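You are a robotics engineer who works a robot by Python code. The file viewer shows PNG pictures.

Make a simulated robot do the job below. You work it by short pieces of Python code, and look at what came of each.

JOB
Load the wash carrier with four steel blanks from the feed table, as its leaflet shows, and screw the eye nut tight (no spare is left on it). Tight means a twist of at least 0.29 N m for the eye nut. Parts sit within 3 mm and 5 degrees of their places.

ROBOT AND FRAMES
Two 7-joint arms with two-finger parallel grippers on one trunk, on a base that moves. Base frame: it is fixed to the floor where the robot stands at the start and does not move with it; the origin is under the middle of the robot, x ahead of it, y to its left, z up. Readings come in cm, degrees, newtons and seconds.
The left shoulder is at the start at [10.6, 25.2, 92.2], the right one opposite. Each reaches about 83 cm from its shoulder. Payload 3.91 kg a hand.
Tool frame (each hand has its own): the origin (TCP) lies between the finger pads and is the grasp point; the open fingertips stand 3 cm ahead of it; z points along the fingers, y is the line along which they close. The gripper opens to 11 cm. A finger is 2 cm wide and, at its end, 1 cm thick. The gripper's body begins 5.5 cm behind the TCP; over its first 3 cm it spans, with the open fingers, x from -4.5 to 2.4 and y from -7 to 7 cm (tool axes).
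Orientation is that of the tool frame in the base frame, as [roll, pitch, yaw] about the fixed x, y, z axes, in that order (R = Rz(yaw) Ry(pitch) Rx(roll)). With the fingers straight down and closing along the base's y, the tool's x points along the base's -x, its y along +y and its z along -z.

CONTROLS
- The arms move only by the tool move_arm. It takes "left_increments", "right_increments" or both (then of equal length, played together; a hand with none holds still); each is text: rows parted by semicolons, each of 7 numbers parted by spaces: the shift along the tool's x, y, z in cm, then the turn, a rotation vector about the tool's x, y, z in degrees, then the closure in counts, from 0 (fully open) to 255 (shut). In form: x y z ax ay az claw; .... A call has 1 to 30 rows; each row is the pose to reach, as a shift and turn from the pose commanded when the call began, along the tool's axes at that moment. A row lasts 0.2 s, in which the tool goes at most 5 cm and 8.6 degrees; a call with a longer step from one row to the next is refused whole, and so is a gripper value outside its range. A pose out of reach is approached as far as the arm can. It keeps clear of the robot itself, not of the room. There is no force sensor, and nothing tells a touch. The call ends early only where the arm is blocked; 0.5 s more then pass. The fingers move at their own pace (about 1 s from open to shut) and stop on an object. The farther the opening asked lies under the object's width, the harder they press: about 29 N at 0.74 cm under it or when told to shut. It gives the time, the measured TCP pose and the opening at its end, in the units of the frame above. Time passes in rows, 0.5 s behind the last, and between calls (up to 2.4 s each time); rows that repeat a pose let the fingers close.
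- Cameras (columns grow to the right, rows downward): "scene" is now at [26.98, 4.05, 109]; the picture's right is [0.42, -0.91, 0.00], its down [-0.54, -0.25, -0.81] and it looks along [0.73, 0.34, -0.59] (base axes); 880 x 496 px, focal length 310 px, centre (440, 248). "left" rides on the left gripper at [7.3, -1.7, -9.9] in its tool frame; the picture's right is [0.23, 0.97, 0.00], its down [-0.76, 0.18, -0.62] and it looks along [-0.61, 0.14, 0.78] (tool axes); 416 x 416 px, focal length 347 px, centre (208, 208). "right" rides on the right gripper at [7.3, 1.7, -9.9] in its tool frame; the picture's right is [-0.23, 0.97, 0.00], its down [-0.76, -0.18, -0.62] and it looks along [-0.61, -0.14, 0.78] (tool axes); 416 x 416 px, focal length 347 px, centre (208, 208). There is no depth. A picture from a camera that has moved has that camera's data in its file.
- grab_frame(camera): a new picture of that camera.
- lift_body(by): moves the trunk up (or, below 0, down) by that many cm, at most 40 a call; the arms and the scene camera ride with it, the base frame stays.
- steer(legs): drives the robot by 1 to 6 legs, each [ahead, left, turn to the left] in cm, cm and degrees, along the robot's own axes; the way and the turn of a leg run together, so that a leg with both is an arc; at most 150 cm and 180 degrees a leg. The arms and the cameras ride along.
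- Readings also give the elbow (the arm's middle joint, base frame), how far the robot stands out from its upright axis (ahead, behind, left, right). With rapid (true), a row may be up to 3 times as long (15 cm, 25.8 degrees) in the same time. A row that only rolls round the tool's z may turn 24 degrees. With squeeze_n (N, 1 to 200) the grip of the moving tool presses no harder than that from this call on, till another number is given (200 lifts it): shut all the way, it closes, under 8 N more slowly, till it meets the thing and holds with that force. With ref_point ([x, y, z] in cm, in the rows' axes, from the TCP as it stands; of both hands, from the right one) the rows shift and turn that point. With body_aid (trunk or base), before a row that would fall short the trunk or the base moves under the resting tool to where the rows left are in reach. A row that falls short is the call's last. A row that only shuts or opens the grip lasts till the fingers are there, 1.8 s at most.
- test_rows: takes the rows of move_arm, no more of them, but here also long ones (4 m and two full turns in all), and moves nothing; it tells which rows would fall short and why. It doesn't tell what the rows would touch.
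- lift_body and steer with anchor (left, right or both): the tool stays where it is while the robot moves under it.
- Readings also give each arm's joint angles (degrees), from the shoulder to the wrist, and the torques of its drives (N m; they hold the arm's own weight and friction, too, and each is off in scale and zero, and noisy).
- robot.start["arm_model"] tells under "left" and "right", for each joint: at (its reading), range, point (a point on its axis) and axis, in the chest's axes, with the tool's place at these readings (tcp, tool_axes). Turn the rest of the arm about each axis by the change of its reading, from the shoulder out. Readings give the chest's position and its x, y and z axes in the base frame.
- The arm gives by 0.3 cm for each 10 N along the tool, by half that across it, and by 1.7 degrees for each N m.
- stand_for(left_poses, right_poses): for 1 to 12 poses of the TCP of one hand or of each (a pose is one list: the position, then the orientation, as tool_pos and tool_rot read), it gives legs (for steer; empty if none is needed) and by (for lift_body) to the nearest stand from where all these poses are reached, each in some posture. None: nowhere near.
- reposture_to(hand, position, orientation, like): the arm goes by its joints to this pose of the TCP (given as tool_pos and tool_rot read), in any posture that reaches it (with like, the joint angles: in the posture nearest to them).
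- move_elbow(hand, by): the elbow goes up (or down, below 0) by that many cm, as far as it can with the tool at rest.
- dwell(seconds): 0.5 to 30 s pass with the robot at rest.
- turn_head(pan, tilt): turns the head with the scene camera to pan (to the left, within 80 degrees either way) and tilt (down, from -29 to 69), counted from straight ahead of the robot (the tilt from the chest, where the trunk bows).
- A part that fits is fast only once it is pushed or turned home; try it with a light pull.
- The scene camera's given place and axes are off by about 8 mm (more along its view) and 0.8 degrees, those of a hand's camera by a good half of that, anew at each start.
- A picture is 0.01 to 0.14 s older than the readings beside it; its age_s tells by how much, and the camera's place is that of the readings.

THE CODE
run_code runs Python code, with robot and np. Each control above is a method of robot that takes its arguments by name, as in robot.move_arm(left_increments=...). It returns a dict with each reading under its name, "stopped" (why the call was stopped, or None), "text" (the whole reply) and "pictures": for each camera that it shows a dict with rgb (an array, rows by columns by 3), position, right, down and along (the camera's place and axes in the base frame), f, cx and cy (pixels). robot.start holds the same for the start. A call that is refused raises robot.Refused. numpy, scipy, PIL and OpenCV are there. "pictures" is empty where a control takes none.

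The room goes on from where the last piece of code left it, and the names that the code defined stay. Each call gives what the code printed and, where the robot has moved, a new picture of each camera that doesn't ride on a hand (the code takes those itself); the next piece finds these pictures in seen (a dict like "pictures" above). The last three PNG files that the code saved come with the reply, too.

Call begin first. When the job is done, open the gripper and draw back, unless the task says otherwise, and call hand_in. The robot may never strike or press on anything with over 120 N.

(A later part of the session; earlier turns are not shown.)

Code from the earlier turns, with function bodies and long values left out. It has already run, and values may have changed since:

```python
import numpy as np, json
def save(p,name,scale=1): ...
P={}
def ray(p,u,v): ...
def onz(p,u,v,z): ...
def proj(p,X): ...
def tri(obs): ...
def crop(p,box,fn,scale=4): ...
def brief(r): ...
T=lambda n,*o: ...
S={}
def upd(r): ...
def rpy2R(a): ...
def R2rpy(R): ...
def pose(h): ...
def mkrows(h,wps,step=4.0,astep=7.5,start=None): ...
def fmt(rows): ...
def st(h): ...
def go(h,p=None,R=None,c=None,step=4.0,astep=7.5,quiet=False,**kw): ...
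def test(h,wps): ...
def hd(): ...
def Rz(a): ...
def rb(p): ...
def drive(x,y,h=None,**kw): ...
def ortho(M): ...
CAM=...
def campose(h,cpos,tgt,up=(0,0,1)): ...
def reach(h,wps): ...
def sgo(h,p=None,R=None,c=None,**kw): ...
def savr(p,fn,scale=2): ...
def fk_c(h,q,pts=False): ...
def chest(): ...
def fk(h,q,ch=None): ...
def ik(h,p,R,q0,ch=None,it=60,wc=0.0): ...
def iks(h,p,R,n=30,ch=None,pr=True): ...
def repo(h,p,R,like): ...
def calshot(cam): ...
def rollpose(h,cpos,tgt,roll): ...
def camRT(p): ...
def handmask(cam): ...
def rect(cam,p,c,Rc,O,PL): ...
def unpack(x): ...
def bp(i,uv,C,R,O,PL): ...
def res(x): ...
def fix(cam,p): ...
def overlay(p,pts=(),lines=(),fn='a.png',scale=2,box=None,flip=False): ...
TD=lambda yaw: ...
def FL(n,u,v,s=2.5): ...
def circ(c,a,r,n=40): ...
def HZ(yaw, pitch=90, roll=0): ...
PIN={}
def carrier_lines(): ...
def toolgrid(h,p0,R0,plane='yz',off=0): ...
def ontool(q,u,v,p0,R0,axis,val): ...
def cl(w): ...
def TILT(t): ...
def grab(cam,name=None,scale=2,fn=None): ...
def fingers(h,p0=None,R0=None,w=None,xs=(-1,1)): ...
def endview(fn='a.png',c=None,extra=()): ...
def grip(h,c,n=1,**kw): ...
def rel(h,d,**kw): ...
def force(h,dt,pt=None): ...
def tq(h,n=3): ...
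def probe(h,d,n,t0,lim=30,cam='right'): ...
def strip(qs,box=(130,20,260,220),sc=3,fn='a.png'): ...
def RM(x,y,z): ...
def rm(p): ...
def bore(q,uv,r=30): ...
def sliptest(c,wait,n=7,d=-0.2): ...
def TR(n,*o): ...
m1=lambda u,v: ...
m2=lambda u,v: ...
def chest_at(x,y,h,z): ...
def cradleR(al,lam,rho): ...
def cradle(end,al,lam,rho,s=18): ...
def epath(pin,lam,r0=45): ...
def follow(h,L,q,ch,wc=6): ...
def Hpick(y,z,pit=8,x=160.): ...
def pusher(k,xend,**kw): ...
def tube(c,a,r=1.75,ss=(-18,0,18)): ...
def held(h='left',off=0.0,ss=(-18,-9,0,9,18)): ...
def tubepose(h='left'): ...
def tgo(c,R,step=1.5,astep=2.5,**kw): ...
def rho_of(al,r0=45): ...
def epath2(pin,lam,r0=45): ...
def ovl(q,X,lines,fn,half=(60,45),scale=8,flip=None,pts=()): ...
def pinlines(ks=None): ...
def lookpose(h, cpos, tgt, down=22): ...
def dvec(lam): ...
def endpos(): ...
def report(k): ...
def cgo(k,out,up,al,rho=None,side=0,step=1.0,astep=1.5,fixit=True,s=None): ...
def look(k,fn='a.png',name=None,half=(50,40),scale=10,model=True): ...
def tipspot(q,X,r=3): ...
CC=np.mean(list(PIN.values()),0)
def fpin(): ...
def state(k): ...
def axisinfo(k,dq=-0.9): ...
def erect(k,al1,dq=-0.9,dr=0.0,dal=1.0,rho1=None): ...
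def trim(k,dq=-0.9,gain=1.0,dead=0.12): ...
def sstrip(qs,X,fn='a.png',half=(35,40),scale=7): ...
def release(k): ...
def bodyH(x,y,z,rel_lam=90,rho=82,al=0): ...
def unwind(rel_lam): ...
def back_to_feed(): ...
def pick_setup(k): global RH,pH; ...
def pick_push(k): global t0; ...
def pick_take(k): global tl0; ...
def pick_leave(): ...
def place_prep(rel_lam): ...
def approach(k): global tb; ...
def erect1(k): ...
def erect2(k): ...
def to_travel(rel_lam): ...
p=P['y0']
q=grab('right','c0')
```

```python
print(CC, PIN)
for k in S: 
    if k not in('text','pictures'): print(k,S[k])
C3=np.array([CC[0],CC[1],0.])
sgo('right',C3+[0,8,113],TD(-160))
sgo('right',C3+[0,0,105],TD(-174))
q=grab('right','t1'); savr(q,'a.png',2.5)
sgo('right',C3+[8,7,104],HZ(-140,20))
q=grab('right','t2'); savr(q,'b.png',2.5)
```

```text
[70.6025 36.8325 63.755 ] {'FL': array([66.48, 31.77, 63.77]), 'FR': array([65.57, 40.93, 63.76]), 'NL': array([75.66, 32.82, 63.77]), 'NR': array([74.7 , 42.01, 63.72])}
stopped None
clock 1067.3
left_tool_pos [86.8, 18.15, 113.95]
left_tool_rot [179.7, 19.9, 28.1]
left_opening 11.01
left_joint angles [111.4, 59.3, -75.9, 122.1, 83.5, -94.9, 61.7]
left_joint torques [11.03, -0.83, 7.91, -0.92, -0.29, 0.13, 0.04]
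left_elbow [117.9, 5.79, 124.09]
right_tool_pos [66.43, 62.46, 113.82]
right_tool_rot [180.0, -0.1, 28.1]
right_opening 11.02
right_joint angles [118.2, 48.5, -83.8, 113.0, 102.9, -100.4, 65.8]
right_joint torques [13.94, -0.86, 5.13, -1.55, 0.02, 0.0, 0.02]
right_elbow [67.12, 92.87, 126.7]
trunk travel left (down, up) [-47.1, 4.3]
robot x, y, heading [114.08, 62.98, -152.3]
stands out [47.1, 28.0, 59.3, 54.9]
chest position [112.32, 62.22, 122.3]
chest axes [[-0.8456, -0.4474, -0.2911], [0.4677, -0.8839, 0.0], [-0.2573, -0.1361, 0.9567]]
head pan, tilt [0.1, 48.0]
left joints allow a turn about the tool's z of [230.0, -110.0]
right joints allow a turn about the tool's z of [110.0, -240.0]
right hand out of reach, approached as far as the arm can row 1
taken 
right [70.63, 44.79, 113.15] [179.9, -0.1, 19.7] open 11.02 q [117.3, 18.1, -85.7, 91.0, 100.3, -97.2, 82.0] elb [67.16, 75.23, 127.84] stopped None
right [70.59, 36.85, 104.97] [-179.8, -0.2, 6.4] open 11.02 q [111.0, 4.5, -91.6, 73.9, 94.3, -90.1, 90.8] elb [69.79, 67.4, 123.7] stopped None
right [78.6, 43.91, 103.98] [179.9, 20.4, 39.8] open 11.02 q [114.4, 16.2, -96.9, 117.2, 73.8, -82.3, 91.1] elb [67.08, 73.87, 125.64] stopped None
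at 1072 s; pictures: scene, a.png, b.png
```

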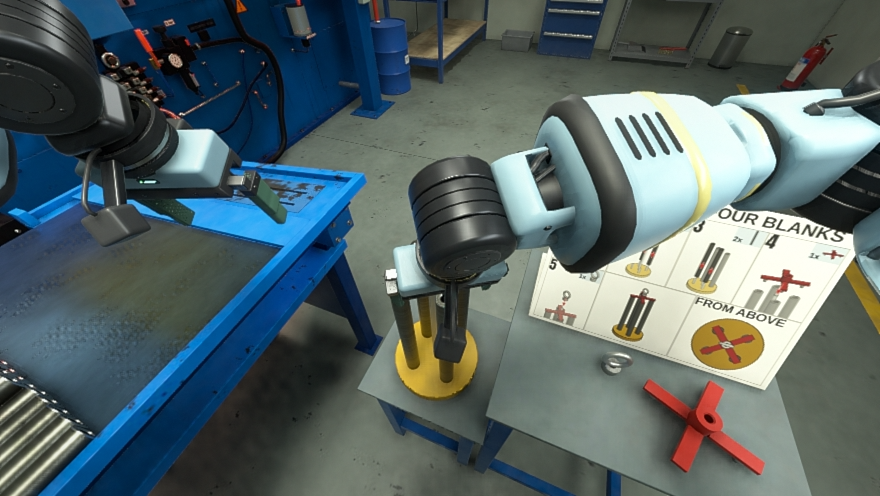

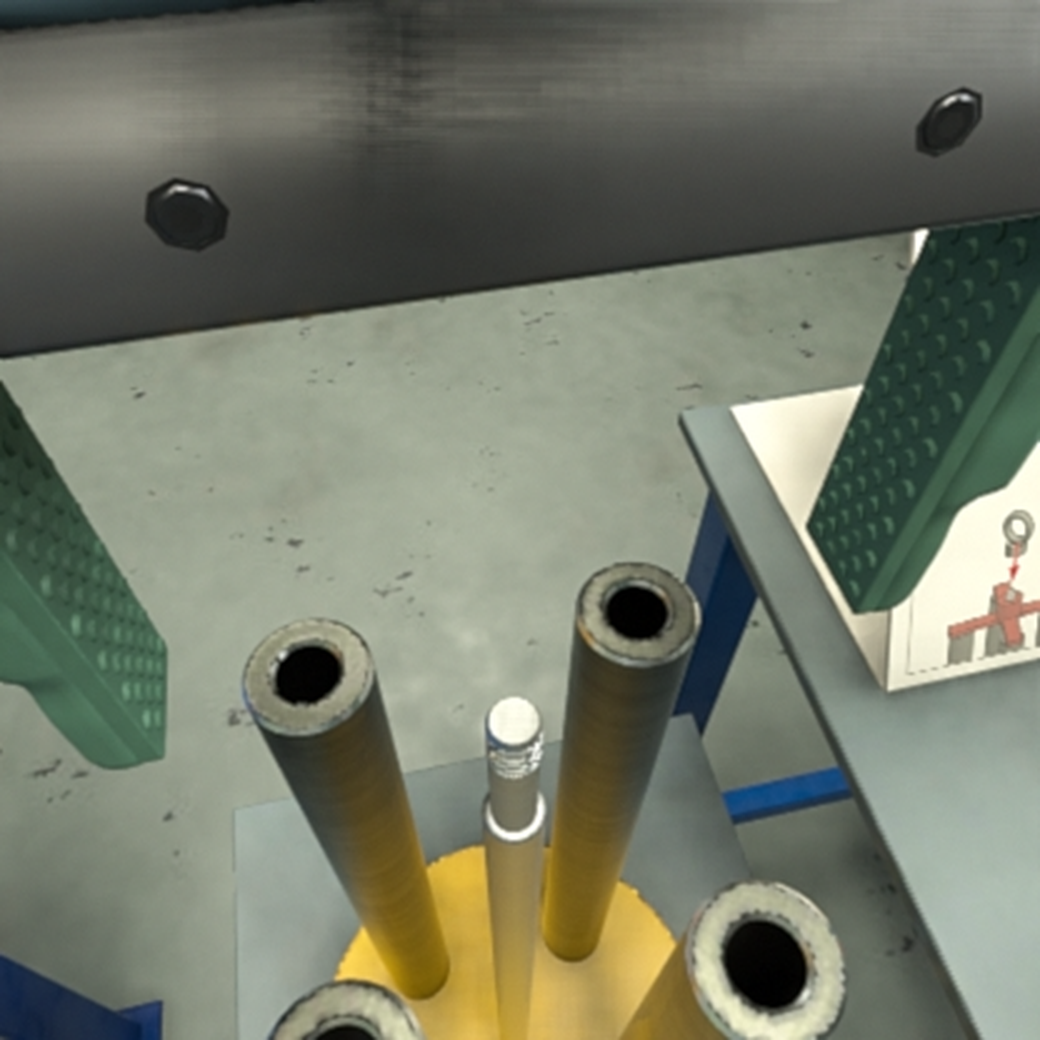

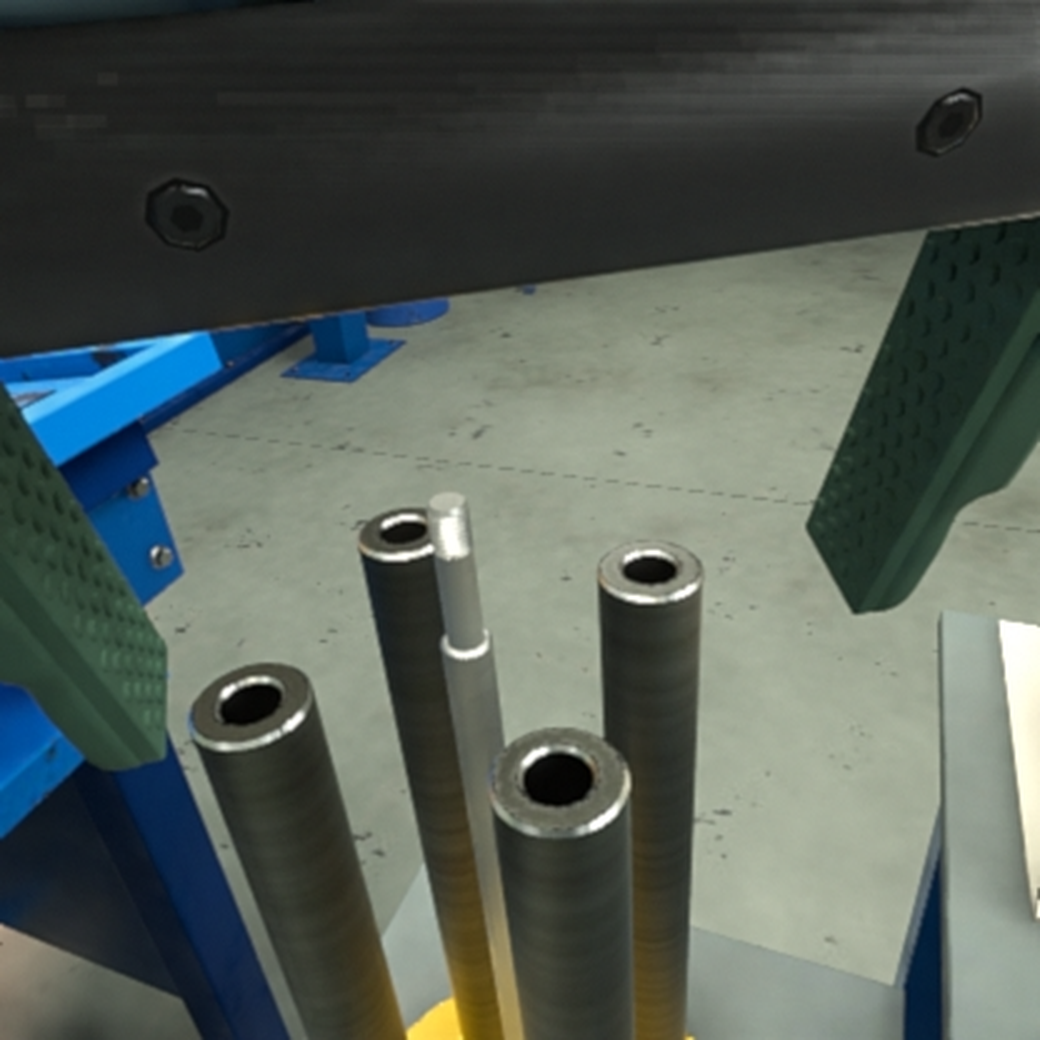

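```python
sgo('right',C3+[7,-2,103],HZ(175,20))
q=grab('right','t3'); savr(q,'a.png',2.5)
print('rod',tri([FL('t1',514,721),FL('t2',447,502)]))
print('sh',tri([FL('t1',514,815),FL('t2',467,643)]))
print('FL',tri([FL('t1',308,673),FL('t2',403,530)]))
print('FR',tri([FL('t1',637,611),FL('t2',651,568)]))
print('NR',tri([FL('t1',767,961),FL('t2',559,777)]))
print('NL',onz(P['t2'],*FL('t2',251,703)[1:],93.7))
```

```text
right [77.68, 34.72, 102.91] [-179.7, 19.9, -5.1] open 11.02 q [111.9, -5.7, -97.2, 83.9, 79.3, -93.8, 122.3] elb [73.24, 62.65, 124.41] stopped None
rod (array([70.47, 36.91, 98.2 ]), [[0.6, -0.9], [-0.6, 0.4]])
sh (array([70.54, 36.92, 93.19]), [[0.2, -0.4], [-0.3, 0.2]])
FL (array([66.39, 31.86, 93.74]), [[0.6, -0.8], [-0.6, 0.3]])
FR (array([65.34, 40.97, 93.64]), [[0.3, -0.4], [-0.4, 0.3]])
NR (array([74.51, 42.  , 93.62]), [[0.5, -1.1], [-0.9, 0.5]])
NL [75.65839017 32.91956715 93.7       ]
at 1073 s; pictures: scene, a.png
```

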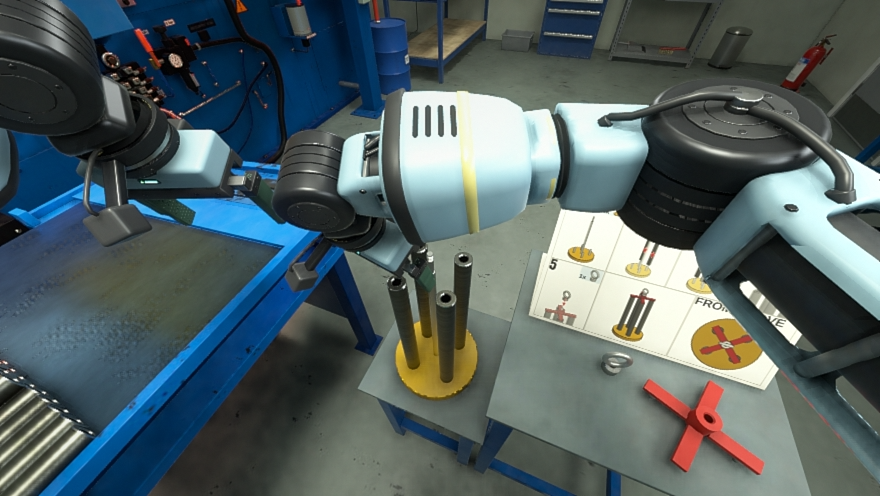

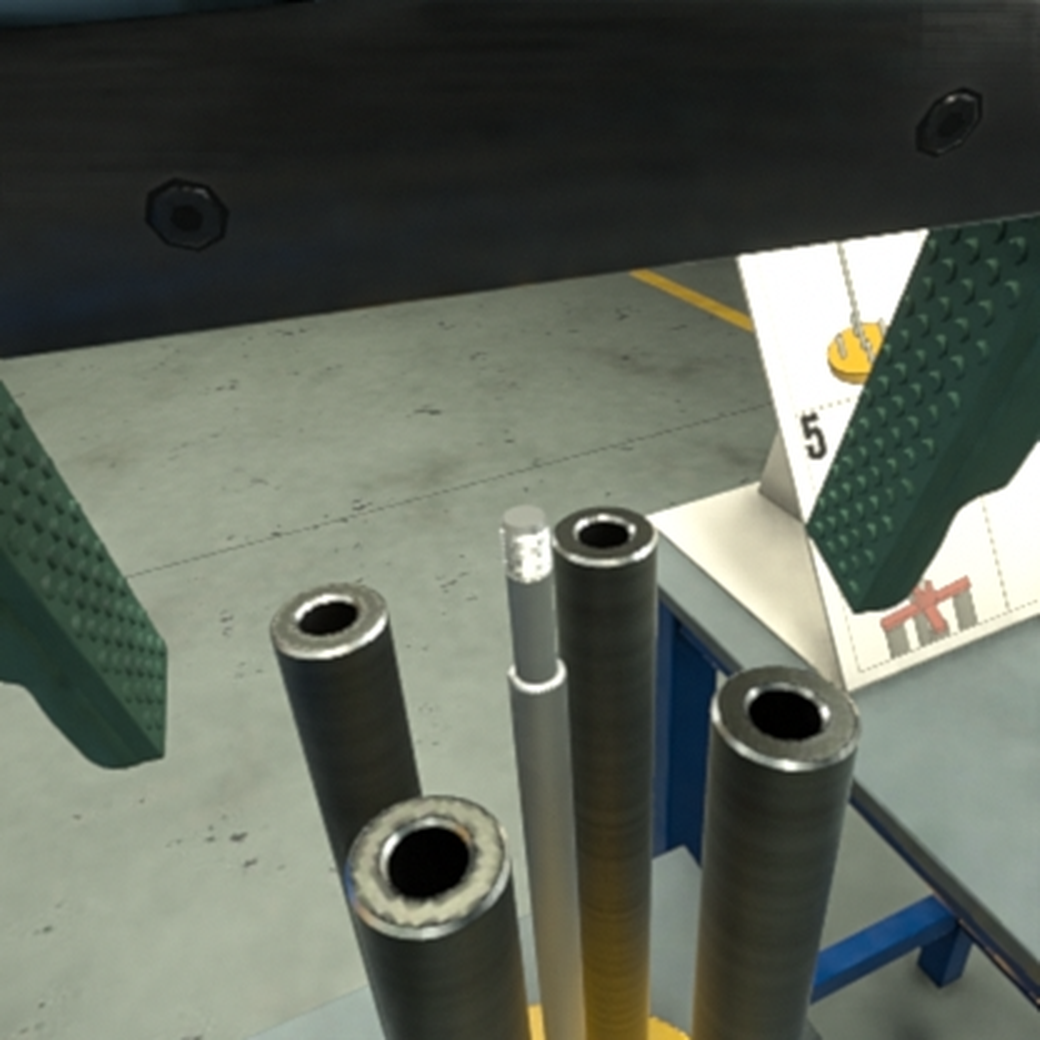

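```python
RT,e=tri([FL('t1',514,721),FL('t2',447,502),FL('t3',524,517)]);print('rod',RT,e)
BT={}
BT['FL'],e=tri([FL('t1',308,673),FL('t2',403,530),FL('t3',328,617)]);print(e)
BT['FR'],e=tri([FL('t1',637,611),FL('t2',651,568),FL('t3',603,533)]);print(e)
BT['NR'],e=tri([FL('t1',767,961),FL('t2',559,777),FL('t3',786,712)]);print(e)
BT['NL'],e=tri([FL('t2',251,703),FL('t3',428,860)]);print(e)
for k,v in BT.items():
    d=v-RT; print(k,v,np.hypot(*d[:2]).round(2),np.degrees(np.arctan2(d[1],d[0])).round(1))
sgo('right',C3+[7,8,108],TD(-170))
HB=np.array([69.12,85.5,83.0])
print(reach('right',[(np.array([72,70,105.]),TD(-170)),(HB+[3,0,17],TD(-170)),(HB+[0,0,0],TD(-161))]))
```

```text
rod [70.5  36.94 98.29] [[0.0, -0.6], [-0.5, 1.3], [-0.1, -1.1]]
[[0.4, -0.6], [-0.5, 0.8], [-0.2, -0.6]]
[[-0.0, -0.1], [-0.2, 1.0], [-0.2, -0.9]]
[[-0.2, -1.0], [-0.9, 1.4], [0.1, -1.0]]
[[-0.4, 1.0], [-0.4, -1.4]]
FL [66.41 31.88 93.81] 6.51 -128.9
FR [65.38 40.97 93.74] 6.52 141.8
NR [74.52 42.02 93.72] 6.48 51.6
NL [75.58 32.89 93.72] 6.5 -38.6
right [77.72, 44.81, 107.91] [179.8, 0.2, 10.3] open 11.02 q [112.0, 16.2, -86.4, 103.6, 95.6, -93.5, 105.3] elb [67.12, 73.79, 124.73] stopped None
True
at 1075 s; pictures: scene
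```

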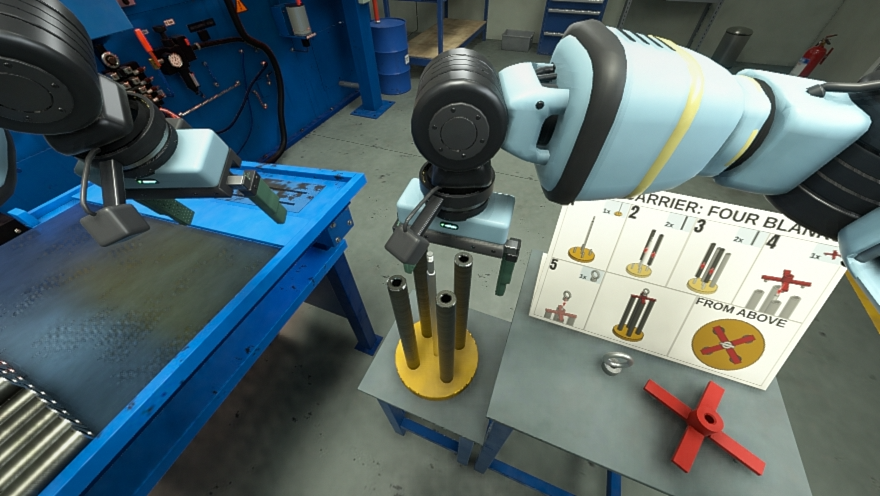

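```python
sgo('right',np.array([74,68,106.]),TD(-170))
sgo('right',np.array([71,72,92.]),TD(-174))
q=grab('right','n1'); savr(q,'a.png',2.5)
sgo('right',HB+[3,0,10],TD(-174))
q=grab('right','c1'); savr(q,'b.png',2.5)
sgo('right',HB+[7,-5,8],HZ(160,15))
q=grab('right','c2'); savr(q,'c.png',2.5)
```

```text
right [73.72, 68.23, 106.07] [-179.9, 0.1, 9.9] open 11.02 q [108.5, 59.6, -84.3, 136.0, 95.5, -94.3, 94.6] elb [69.29, 98.6, 122.46] stopped None
right [71.14, 72.12, 92.17] [-179.9, 0.0, 6.3] open 11.02 q [91.6, 66.3, -95.1, 131.2, 72.7, -80.1, 88.3] elb [71.63, 102.07, 117.3] stopped None
right [72.2, 85.46, 92.86] [179.6, 0.0, 6.0] open 11.02 q [88.0, 94.0, -94.5, 137.8, 73.4, -73.3, 68.1] elb [82.8, 112.67, 121.35] stopped None
right hand would fall short: row 1 (row 1: joint 4 at its end (1 is at the shoulder); short by 3.9 cm and 17.0 degrees; the last pose is in reach with the trunk moved by -35.0 cm; with body_aid the robot looks for a place from which the rows are in reach)
Traceback (most recent call last):
  File "code107", line 6, in <module>
    sgo('right',HB+[7,-5,8],HZ(160,15))
    ~~~^^^^^^^^^^^^^^^^^^^^^^^^^^^^^^^^
  File "code10", line 11, in sgo
    if not reach(h,[(p,R)]): raise Exception('unreachable')
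                             ^^^^^^^^^^^^^^^^^^^^^^^^^^^^^^
Exception: unreachable
at 1079 s; pictures: scene, a.png, b.png
```

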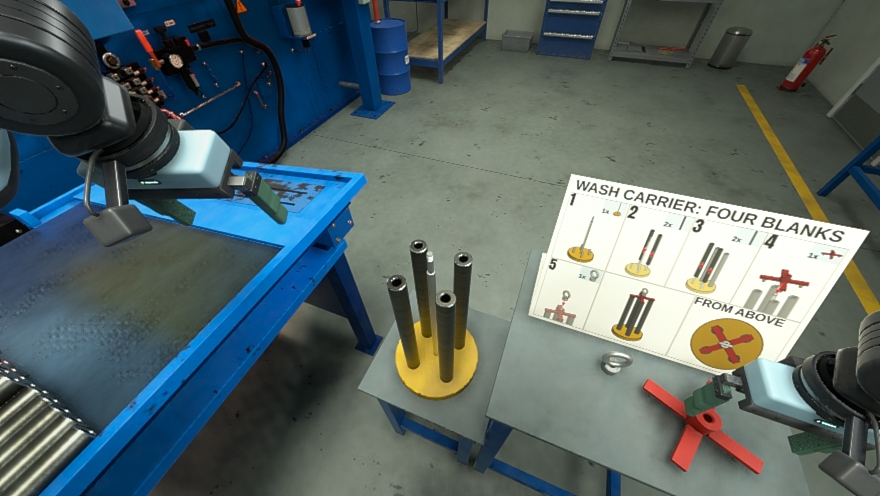

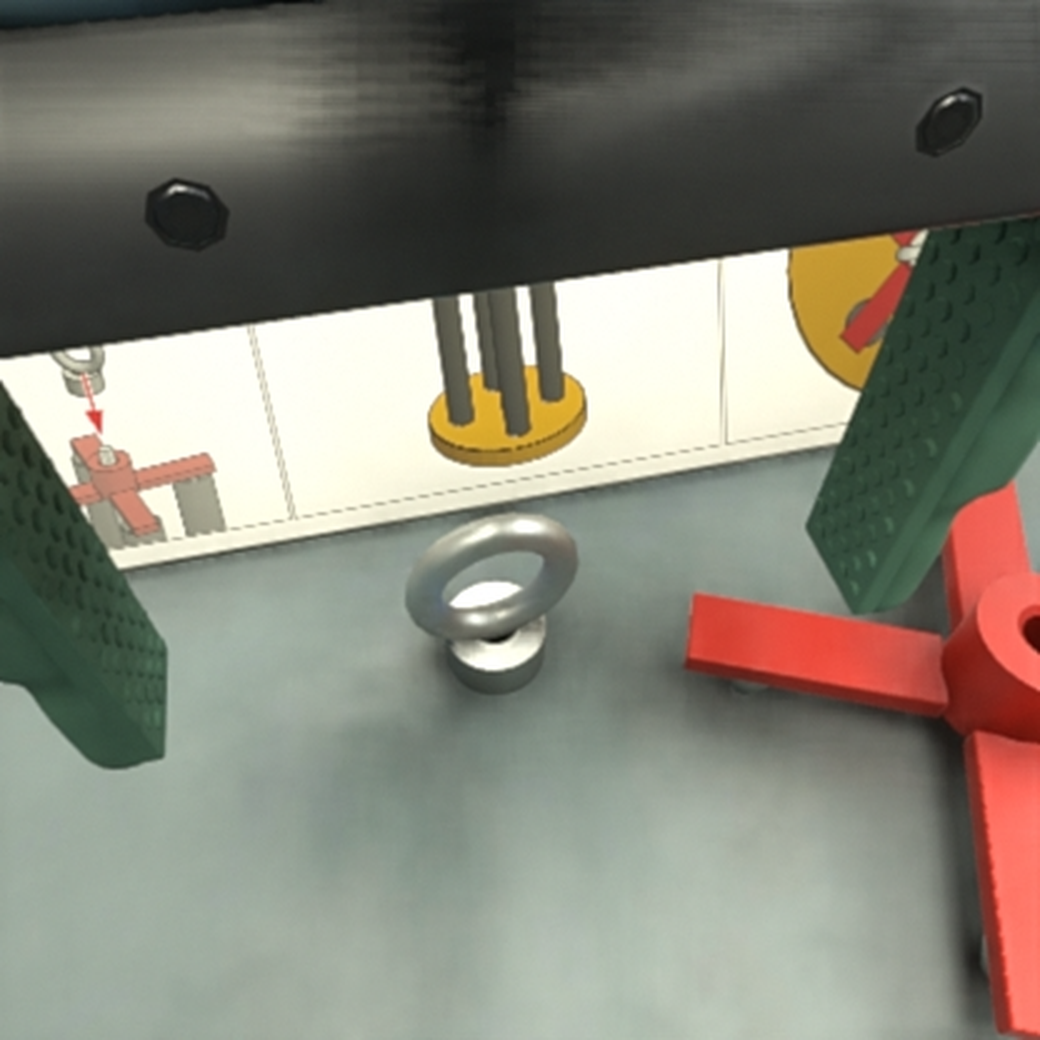

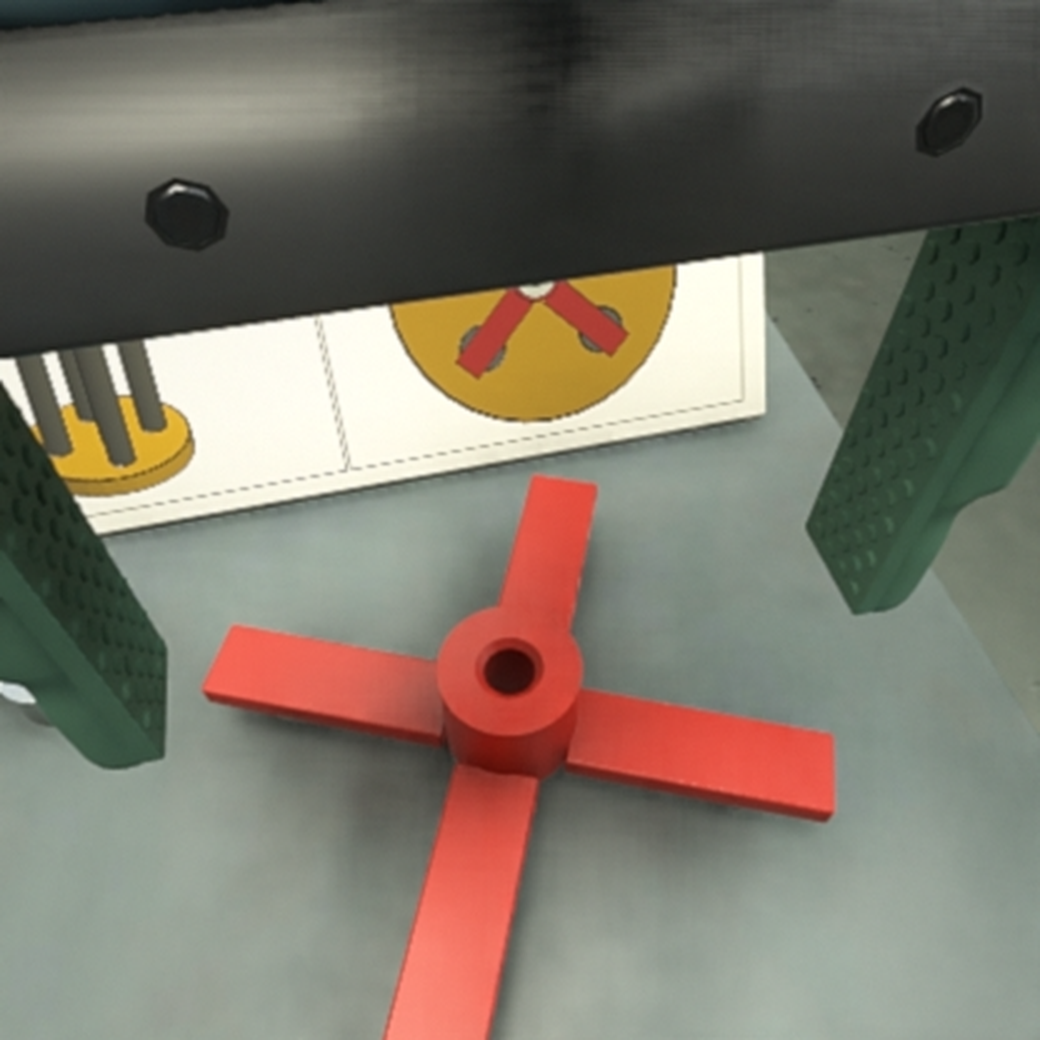

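```python
HB,e=tri([('y0',1432/2,884/2),FL('pt1',662,623),FL('c1',510,667)]);print('hub',HB,e)
obs={'L1':[FL('pt1',463,562),FL('c1',235,625),FL('n1',695,593),('y0',1307/2,802/2)],
'L2':[FL('pt1',425,595),FL('c1',203,689),FL('n1',686,660)],
'F1':[FL('pt1',729,527),FL('c1',534,475),('y0',1434/2,805/2)],
'F2':[FL('pt1',785,543),FL('c1',597,485),('y0',1460/2,812/2)],
'R1':[FL('pt1',944,785),FL('c1',834,735)],
'R2':[FL('pt1',923,838),FL('c1',834,811)]}
AC={}
for k,o in obs.items():
    AC[k],e=tri(o); print(k,AC[k],e)
for k in 'LFR':
    m=(AC[k+'1']+AC[k+'2'])/2; d=m-HB; print(k,m,np.hypot(*d[:2]),np.degrees(np.arctan2(d[1],d[0])))
q=P['c1']
print(np.linalg.norm(onz(q,*FL('c1',437,670)[1:],HB[2])-onz(q,*FL('c1',583,670)[1:],HB[2])))
sgo('right',HB+[0,0,7],TD(161))
q=grab('right','c2'); savr(q,'c.png',2.5)
```

```text
hub [69.01 85.51 82.97] [[-0.4, -0.5], [-0.7, 1.1], [-0.5, -2.1]]
L1 [65.39 77.92 80.66] [[-0.0, 1.2], [-1.1, -2.1], [1.1, -0.6], [0.4, -0.4]]
L2 [67.38 77.19 80.64] [[-0.3, 1.3], [-0.9, -2.5], [0.9, 0.9]]
F1 [60.97 87.22 80.91] [[-0.9, 1.8], [-0.6, -1.9], [-0.8, -0.2]]
F2 [60.4  89.46 80.03] [[-1.1, 0.8], [-0.5, 2.8], [-1.8, 1.3]]
R1 [70.37 94.19 79.87] [[-0.7, 0.1], [0.6, -0.3]]
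R2 [72.46 93.39 80.05] [[-0.7, 0.1], [0.7, -0.3]]
L [66.385 77.555 80.65 ] 8.376911722108575 -108.26191566225361
F [60.685 88.34  80.47 ] 8.792867848432618 161.2250514413637
R [71.415 93.79  79.96 ] 8.622205344341998 73.80358866878868
3.648031245269352
right [68.92, 85.48, 90.05] [-179.7, -0.1, -19.2] open 11.02 q [85.1, 89.3, -94.9, 129.6, 72.2, -70.2, 90.5] elb [80.92, 111.56, 120.14] stopped None
at 1080 s; pictures: scene, c.png
```

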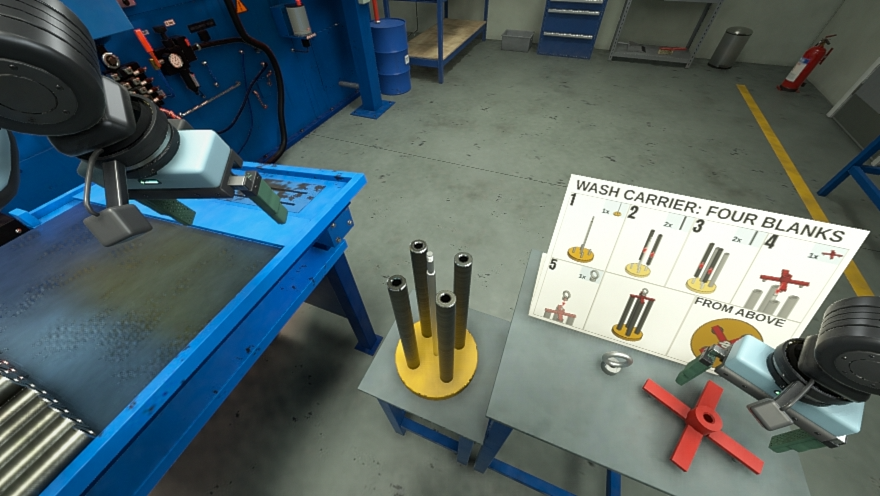

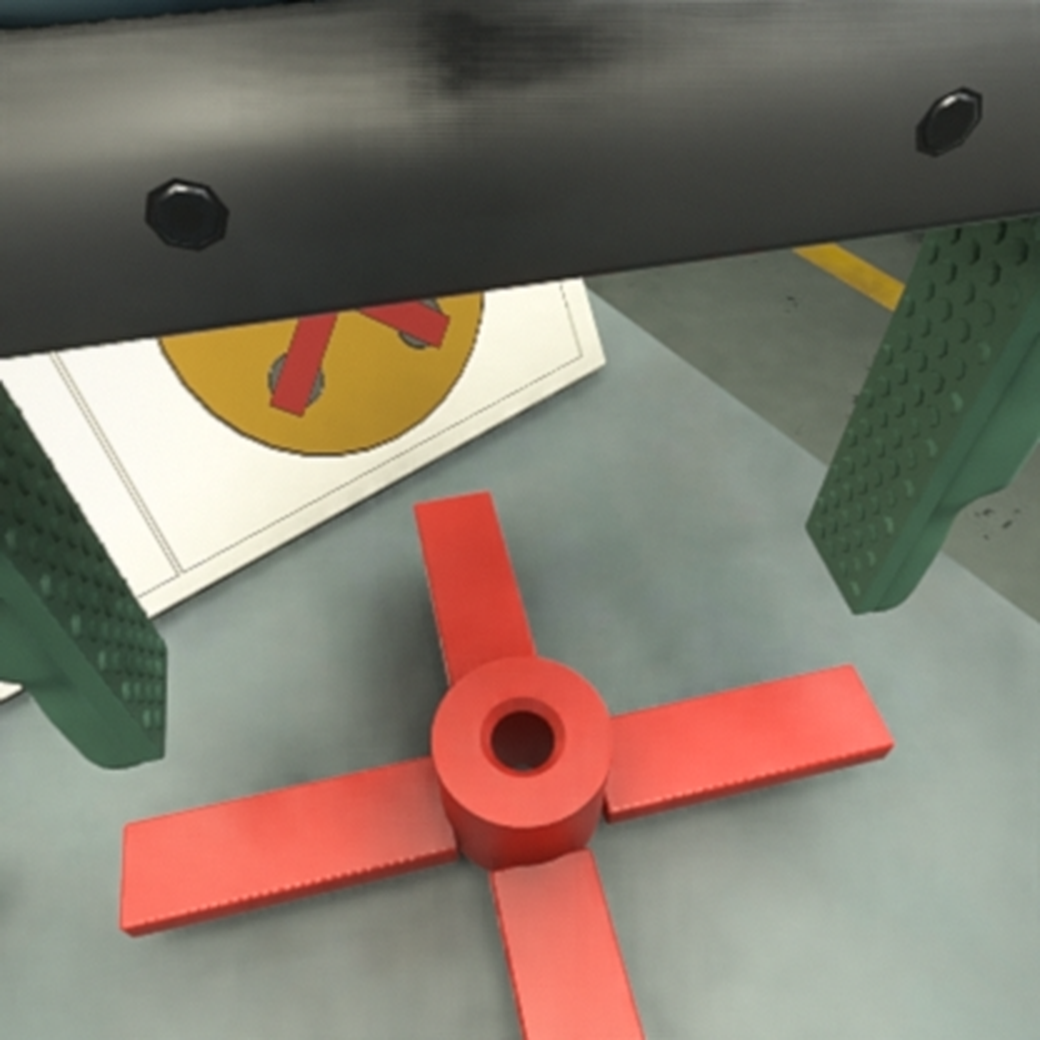

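```python
from scipy.optimize import least_squares
obs['L1'].append(FL('c2',125,825));obs['L2'].append(FL('c2',122,925));obs['F1'].append(FL('c2',416,505));obs['F2'].append(FL('c2',489,492));obs['R1'].append(FL('c2',851,665));obs['R2'].append(FL('c2',893,744))
obs['H']=[('y0',1432/2,884/2),FL('pt1',662,623),FL('c1',510,666),FL('c2',523,736)]
obs['N1']=[FL('pt1',469,872),('y0',1358/2,973/2)];obs['N2']=[FL('pt1',538,908)]
def crosspts(v):
    x,y,za,zh,yaw,L,w=v[:7]; c=np.array([x,y,za]); out={'H':np.array([x,y,zh])}
    for k,a,s in [('F1',0,1),('F2',0,-1),('L1',90,-1),('L2',90,1),('R1',-90,1),('R2',-90,-1),('N1',180,-1),('N2',180,1)]:
        out[k]=c+Rz(yaw+a)@np.array([L,s*w,0])
    return out
names=['pt1','c1','c2','n1','y0']
def res(v):
    pts=crosspts(v); r=[]
    for k,o in obs.items():
        for n,u,vv in o:
            off=v[7+3*names.index(n):10+3*names.index(n)]
            r+=list((proj(P[n],pts[k]+off)-[u,vv])/0.5)
    return np.r_[r,v[7:]/0.12]
s=least_squares(res,np.r_[69,85.5,80.5,83,162,8.5,1,np.zeros(15)]); print(s.x.round(2),np.abs(s.fun).max()); XV=s.x.copy()
def crosslines(c,R,L=XV[5],w=XV[6],hh=XV[3]-XV[2],rh=1.8):
    # c = centre of hub top; R = frame with x along an arm, z up
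    ls=[circ(c,R[:,2],rh),circ(c,R[:,2],0.85)]
    for a in (0,90,180,270):
        ls.append([c+R@Rz(a)@np.array(t) for t in [(1.5,w,-hh),(L,w,-hh),(L,-w,-hh),(1.5,-w,-hh)]])
    return ls
HB=np.array([XV[0],XV[1],XV[3]])
overlay(P['c2'],lines=crosslines(HB,Rz(XV[4])),fn='a.png',scale=2.5,flip=True);
```

```text
[ 68.98  85.61  80.47  82.91 161.11   8.55   1.05  -0.04  -0.09  -0.12  -0.14  -0.1    0.04   0.09   0.06  -0.06   0.11   0.14   0.05  -0.03  -0.01   0.08] 8.913755600607601
at 1080 s; pictures: a.png
```

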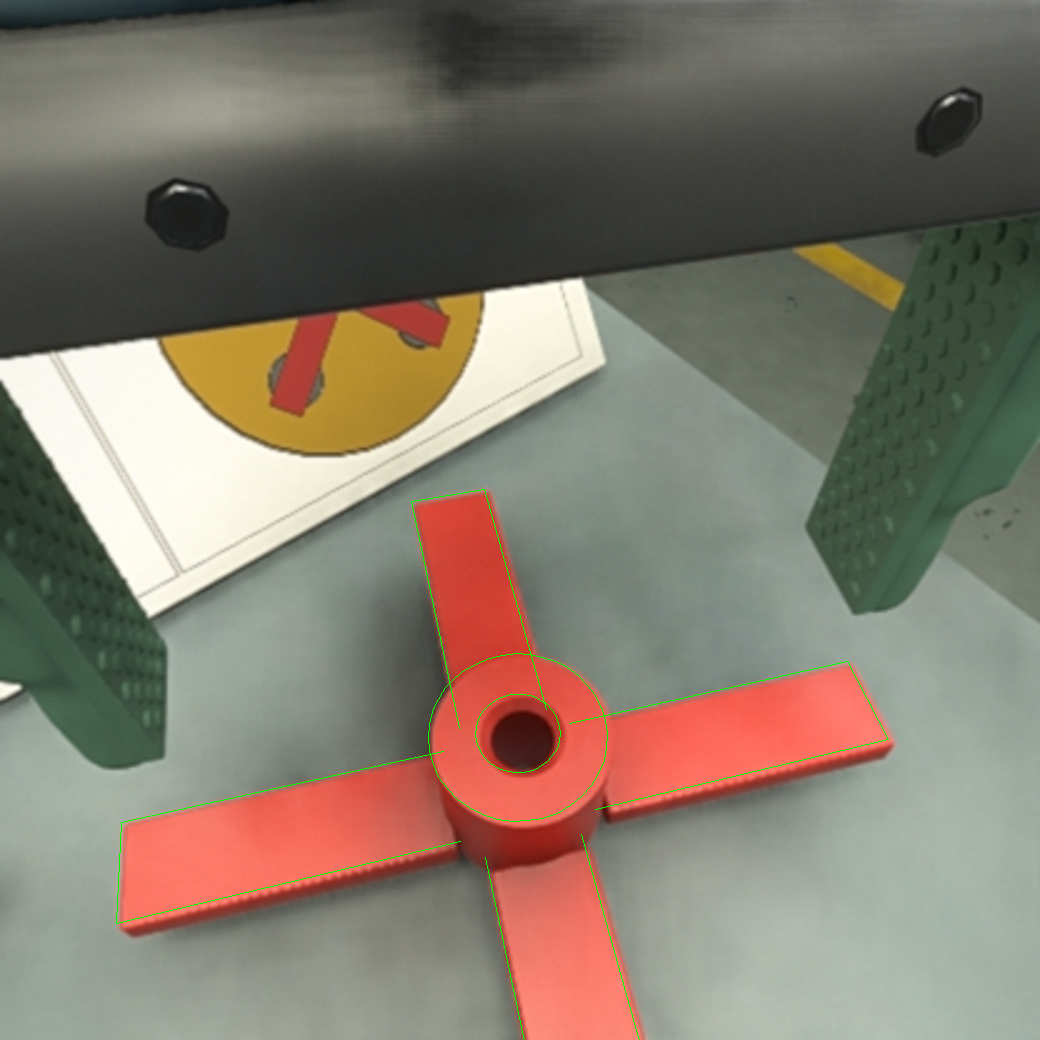

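```python
RG=TD(161.2)
sgo('right',np.array([69.0,85.62,87.0]),RG,cl(5.6))
sgo('right',np.array([69.0,85.62,83.8]),RG,step=1.0)
q=grab('right','c3'); 
overlay(q,lines=crosslines(HB,Rz(XV[4]))+fingers('right'),fn='a.png',scale=2.5,flip=True);
```

```text
right [69.11, 85.43, 86.92] [179.9, 0.2, -18.6] open 5.65 q [81.6, 87.3, -97.0, 127.3, 68.0, -65.6, 91.4] elb [79.93, 110.91, 119.37] stopped None
right [68.96, 85.76, 83.87] [-179.7, -0.1, -19.2] open 5.65 q [78.5, 84.5, -98.6, 123.3, 65.6, -62.0, 92.3] elb [79.18, 110.31, 118.57] stopped None
at 1082 s; pictures: scene, a.png
```

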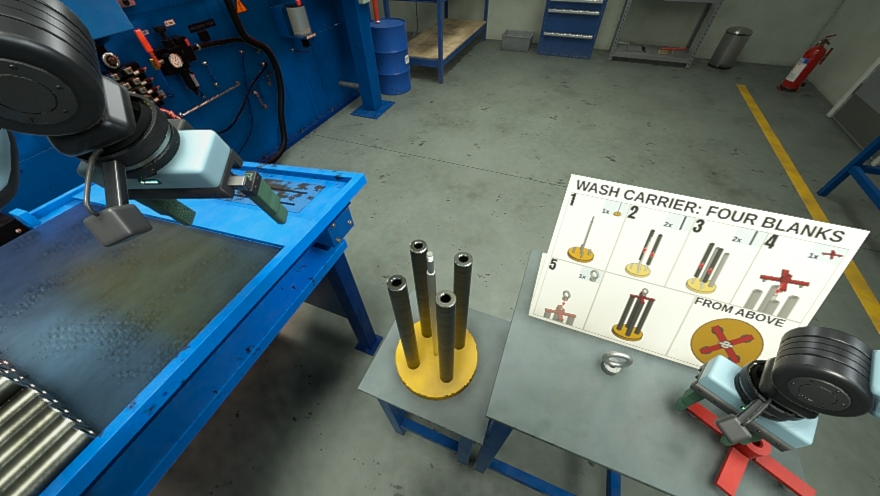

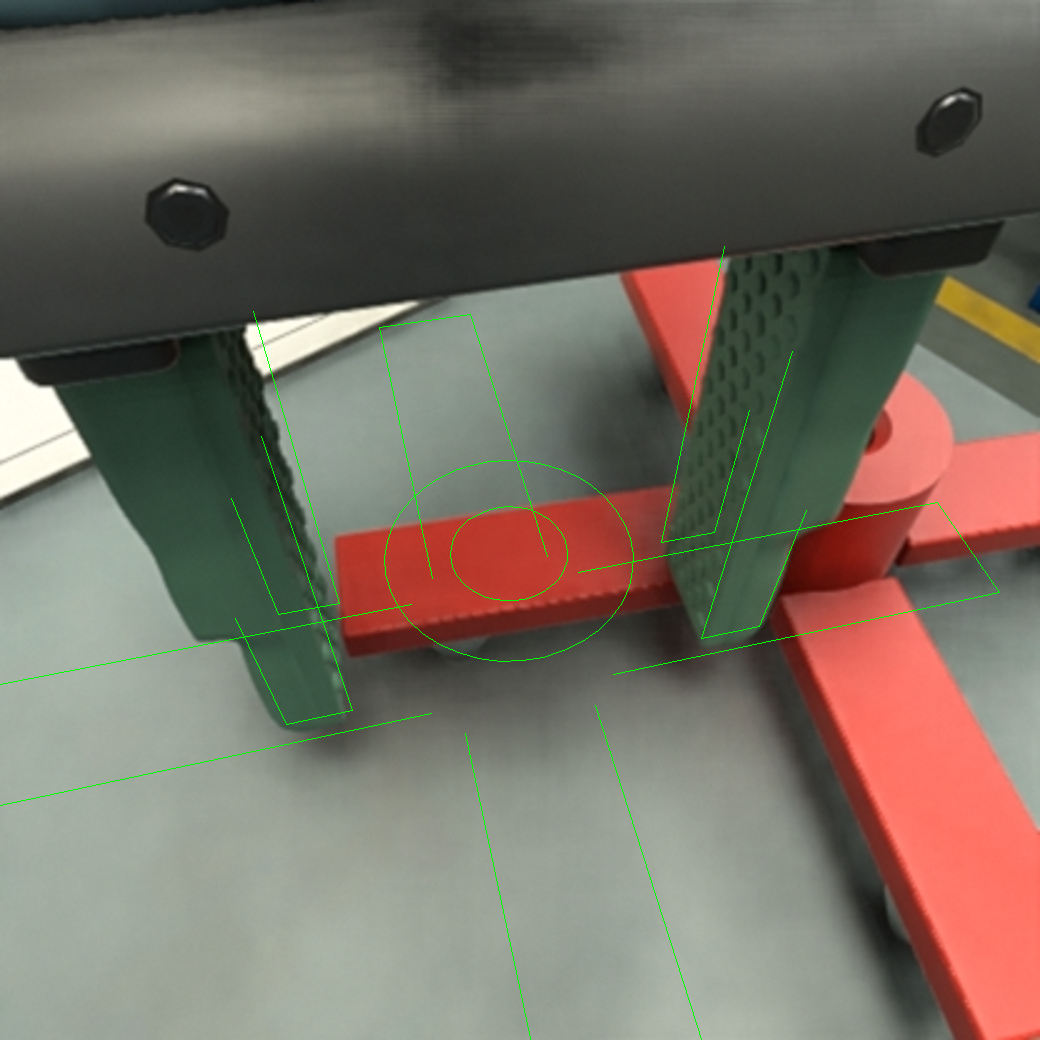

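```python
print(S.get('text'))
print(S['right_joint torques'], S['robot x, y, heading'], S['chest position'])
sgo('right',np.array([69.0,85.7,90.0]),RG,step=1.0)
grip('right',0)
sgo('right',np.array([70.0,90.5,91.0]),RG,step=2.0)
q=grab('right','c4'); savr(q,'a.png',2.5)
p=grab('scene','y2'); crop(p,(600,330,880,496),'b.png',5)
```

```text
None
[6.16, 4.33, 4.03, 1.41, -0.01, 0.04, -0.02] [114.08, 62.97, -152.3] [112.57, 62.22, 122.34]
right [69.1, 85.75, 89.9] [179.7, 0.4, -18.6] open 5.65 q [82.6, 89.9, -92.5, 130.0, 71.8, -69.8, 89.9] elb [81.06, 111.66, 120.39] stopped None
right [69.12, 85.66, 89.9] [179.4, -0.3, -18.7] open 10.99 q [82.5, 90.1, -92.4, 129.7, 72.4, -69.3, 89.3] elb [81.27, 111.84, 120.59] stopped None
right [69.79, 90.45, 91.14] [-179.5, 0.3, -18.7] open 10.99 q [81.5, 98.9, -91.8, 131.0, 74.2, -68.0, 81.8] elb [85.08, 113.85, 122.67] stopped None
at 1086 s; pictures: scene, a.png, b.png
```

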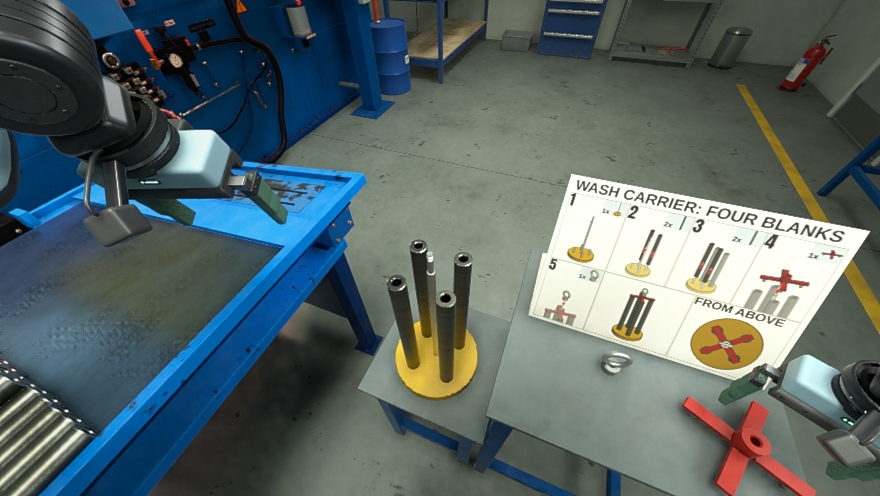

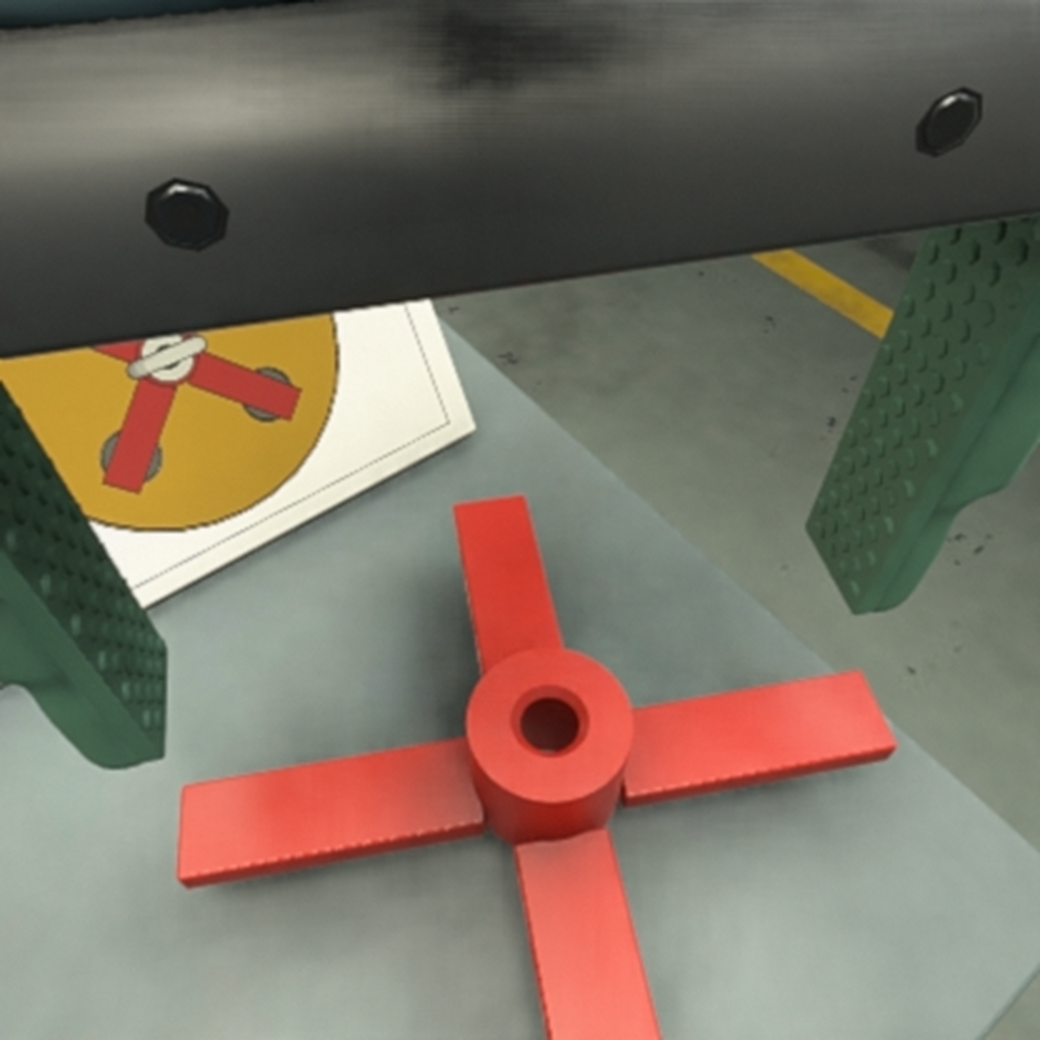

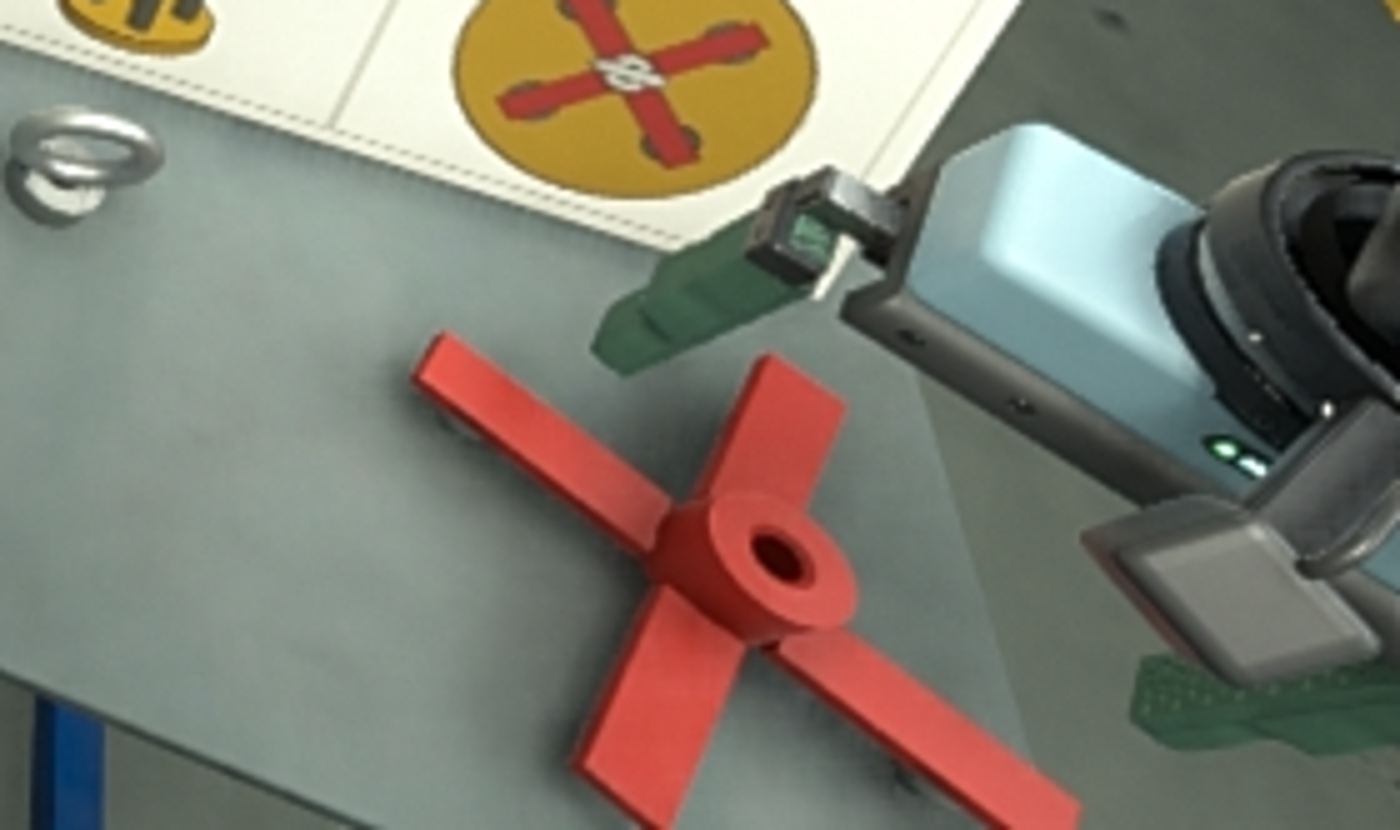

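```python
def fitcross(obs,v0):
    def res(v):
        pts=crosspts([v[0],v[1],XV[2],XV[3],v[2],XV[5],XV[6]])
        return np.concatenate([proj(P[n],pts[k])-[u,vv] for k,(n,u,vv) in obs])
    s=least_squares(res,v0); print(s.x.round(2),np.abs(s.fun).max().round(1)); return s.x
v=fitcross([('L1',FL('c4',183,786)),('L2',FL('c4',178,879)),('F1',FL('c4',455,505)),('F2',FL('c4',525,496)),('R1',FL('c4',861,671)),('R2',FL('c4',896,746)),('H',FL('c4',550,720))],[70,91,161])
v2=fitcross([('L1',('y2',600+443/5,330+332/5)),('F1',('y2',600+765/5,330+354/5)),('F2',('y2',600+847/5,330+406/5)),('N1',('y2',600+578/5,330+762/5)),('H',('y2',600+783/5,330+556/5))],[70,91,161])
HB=np.array([(v[0]+v2[0])/2,(v[1]+v2[1])/2,XV[3]]); RG=TD(v[2])
sgo('right',np.array([HB[0],HB[1],87.2]),RG,step=1.5)
q=grab('right','c5'); 
overlay(q,lines=crosslines(HB,Rz(v[2]))+fingers('right'),fn='a.png',scale=2.5,flip=True);
```

```text
[ 69.28  91.64 158.96] 0.9
[ 69.51  91.72 158.56] 1.2
right [69.43, 91.79, 87.05] [-179.8, -0.2, -20.9] open 10.99 q [77.5, 96.8, -95.4, 126.0, 71.0, -60.8, 82.9] elb [84.19, 113.66, 121.96] stopped None
at 1087 s; pictures: scene, a.png
```

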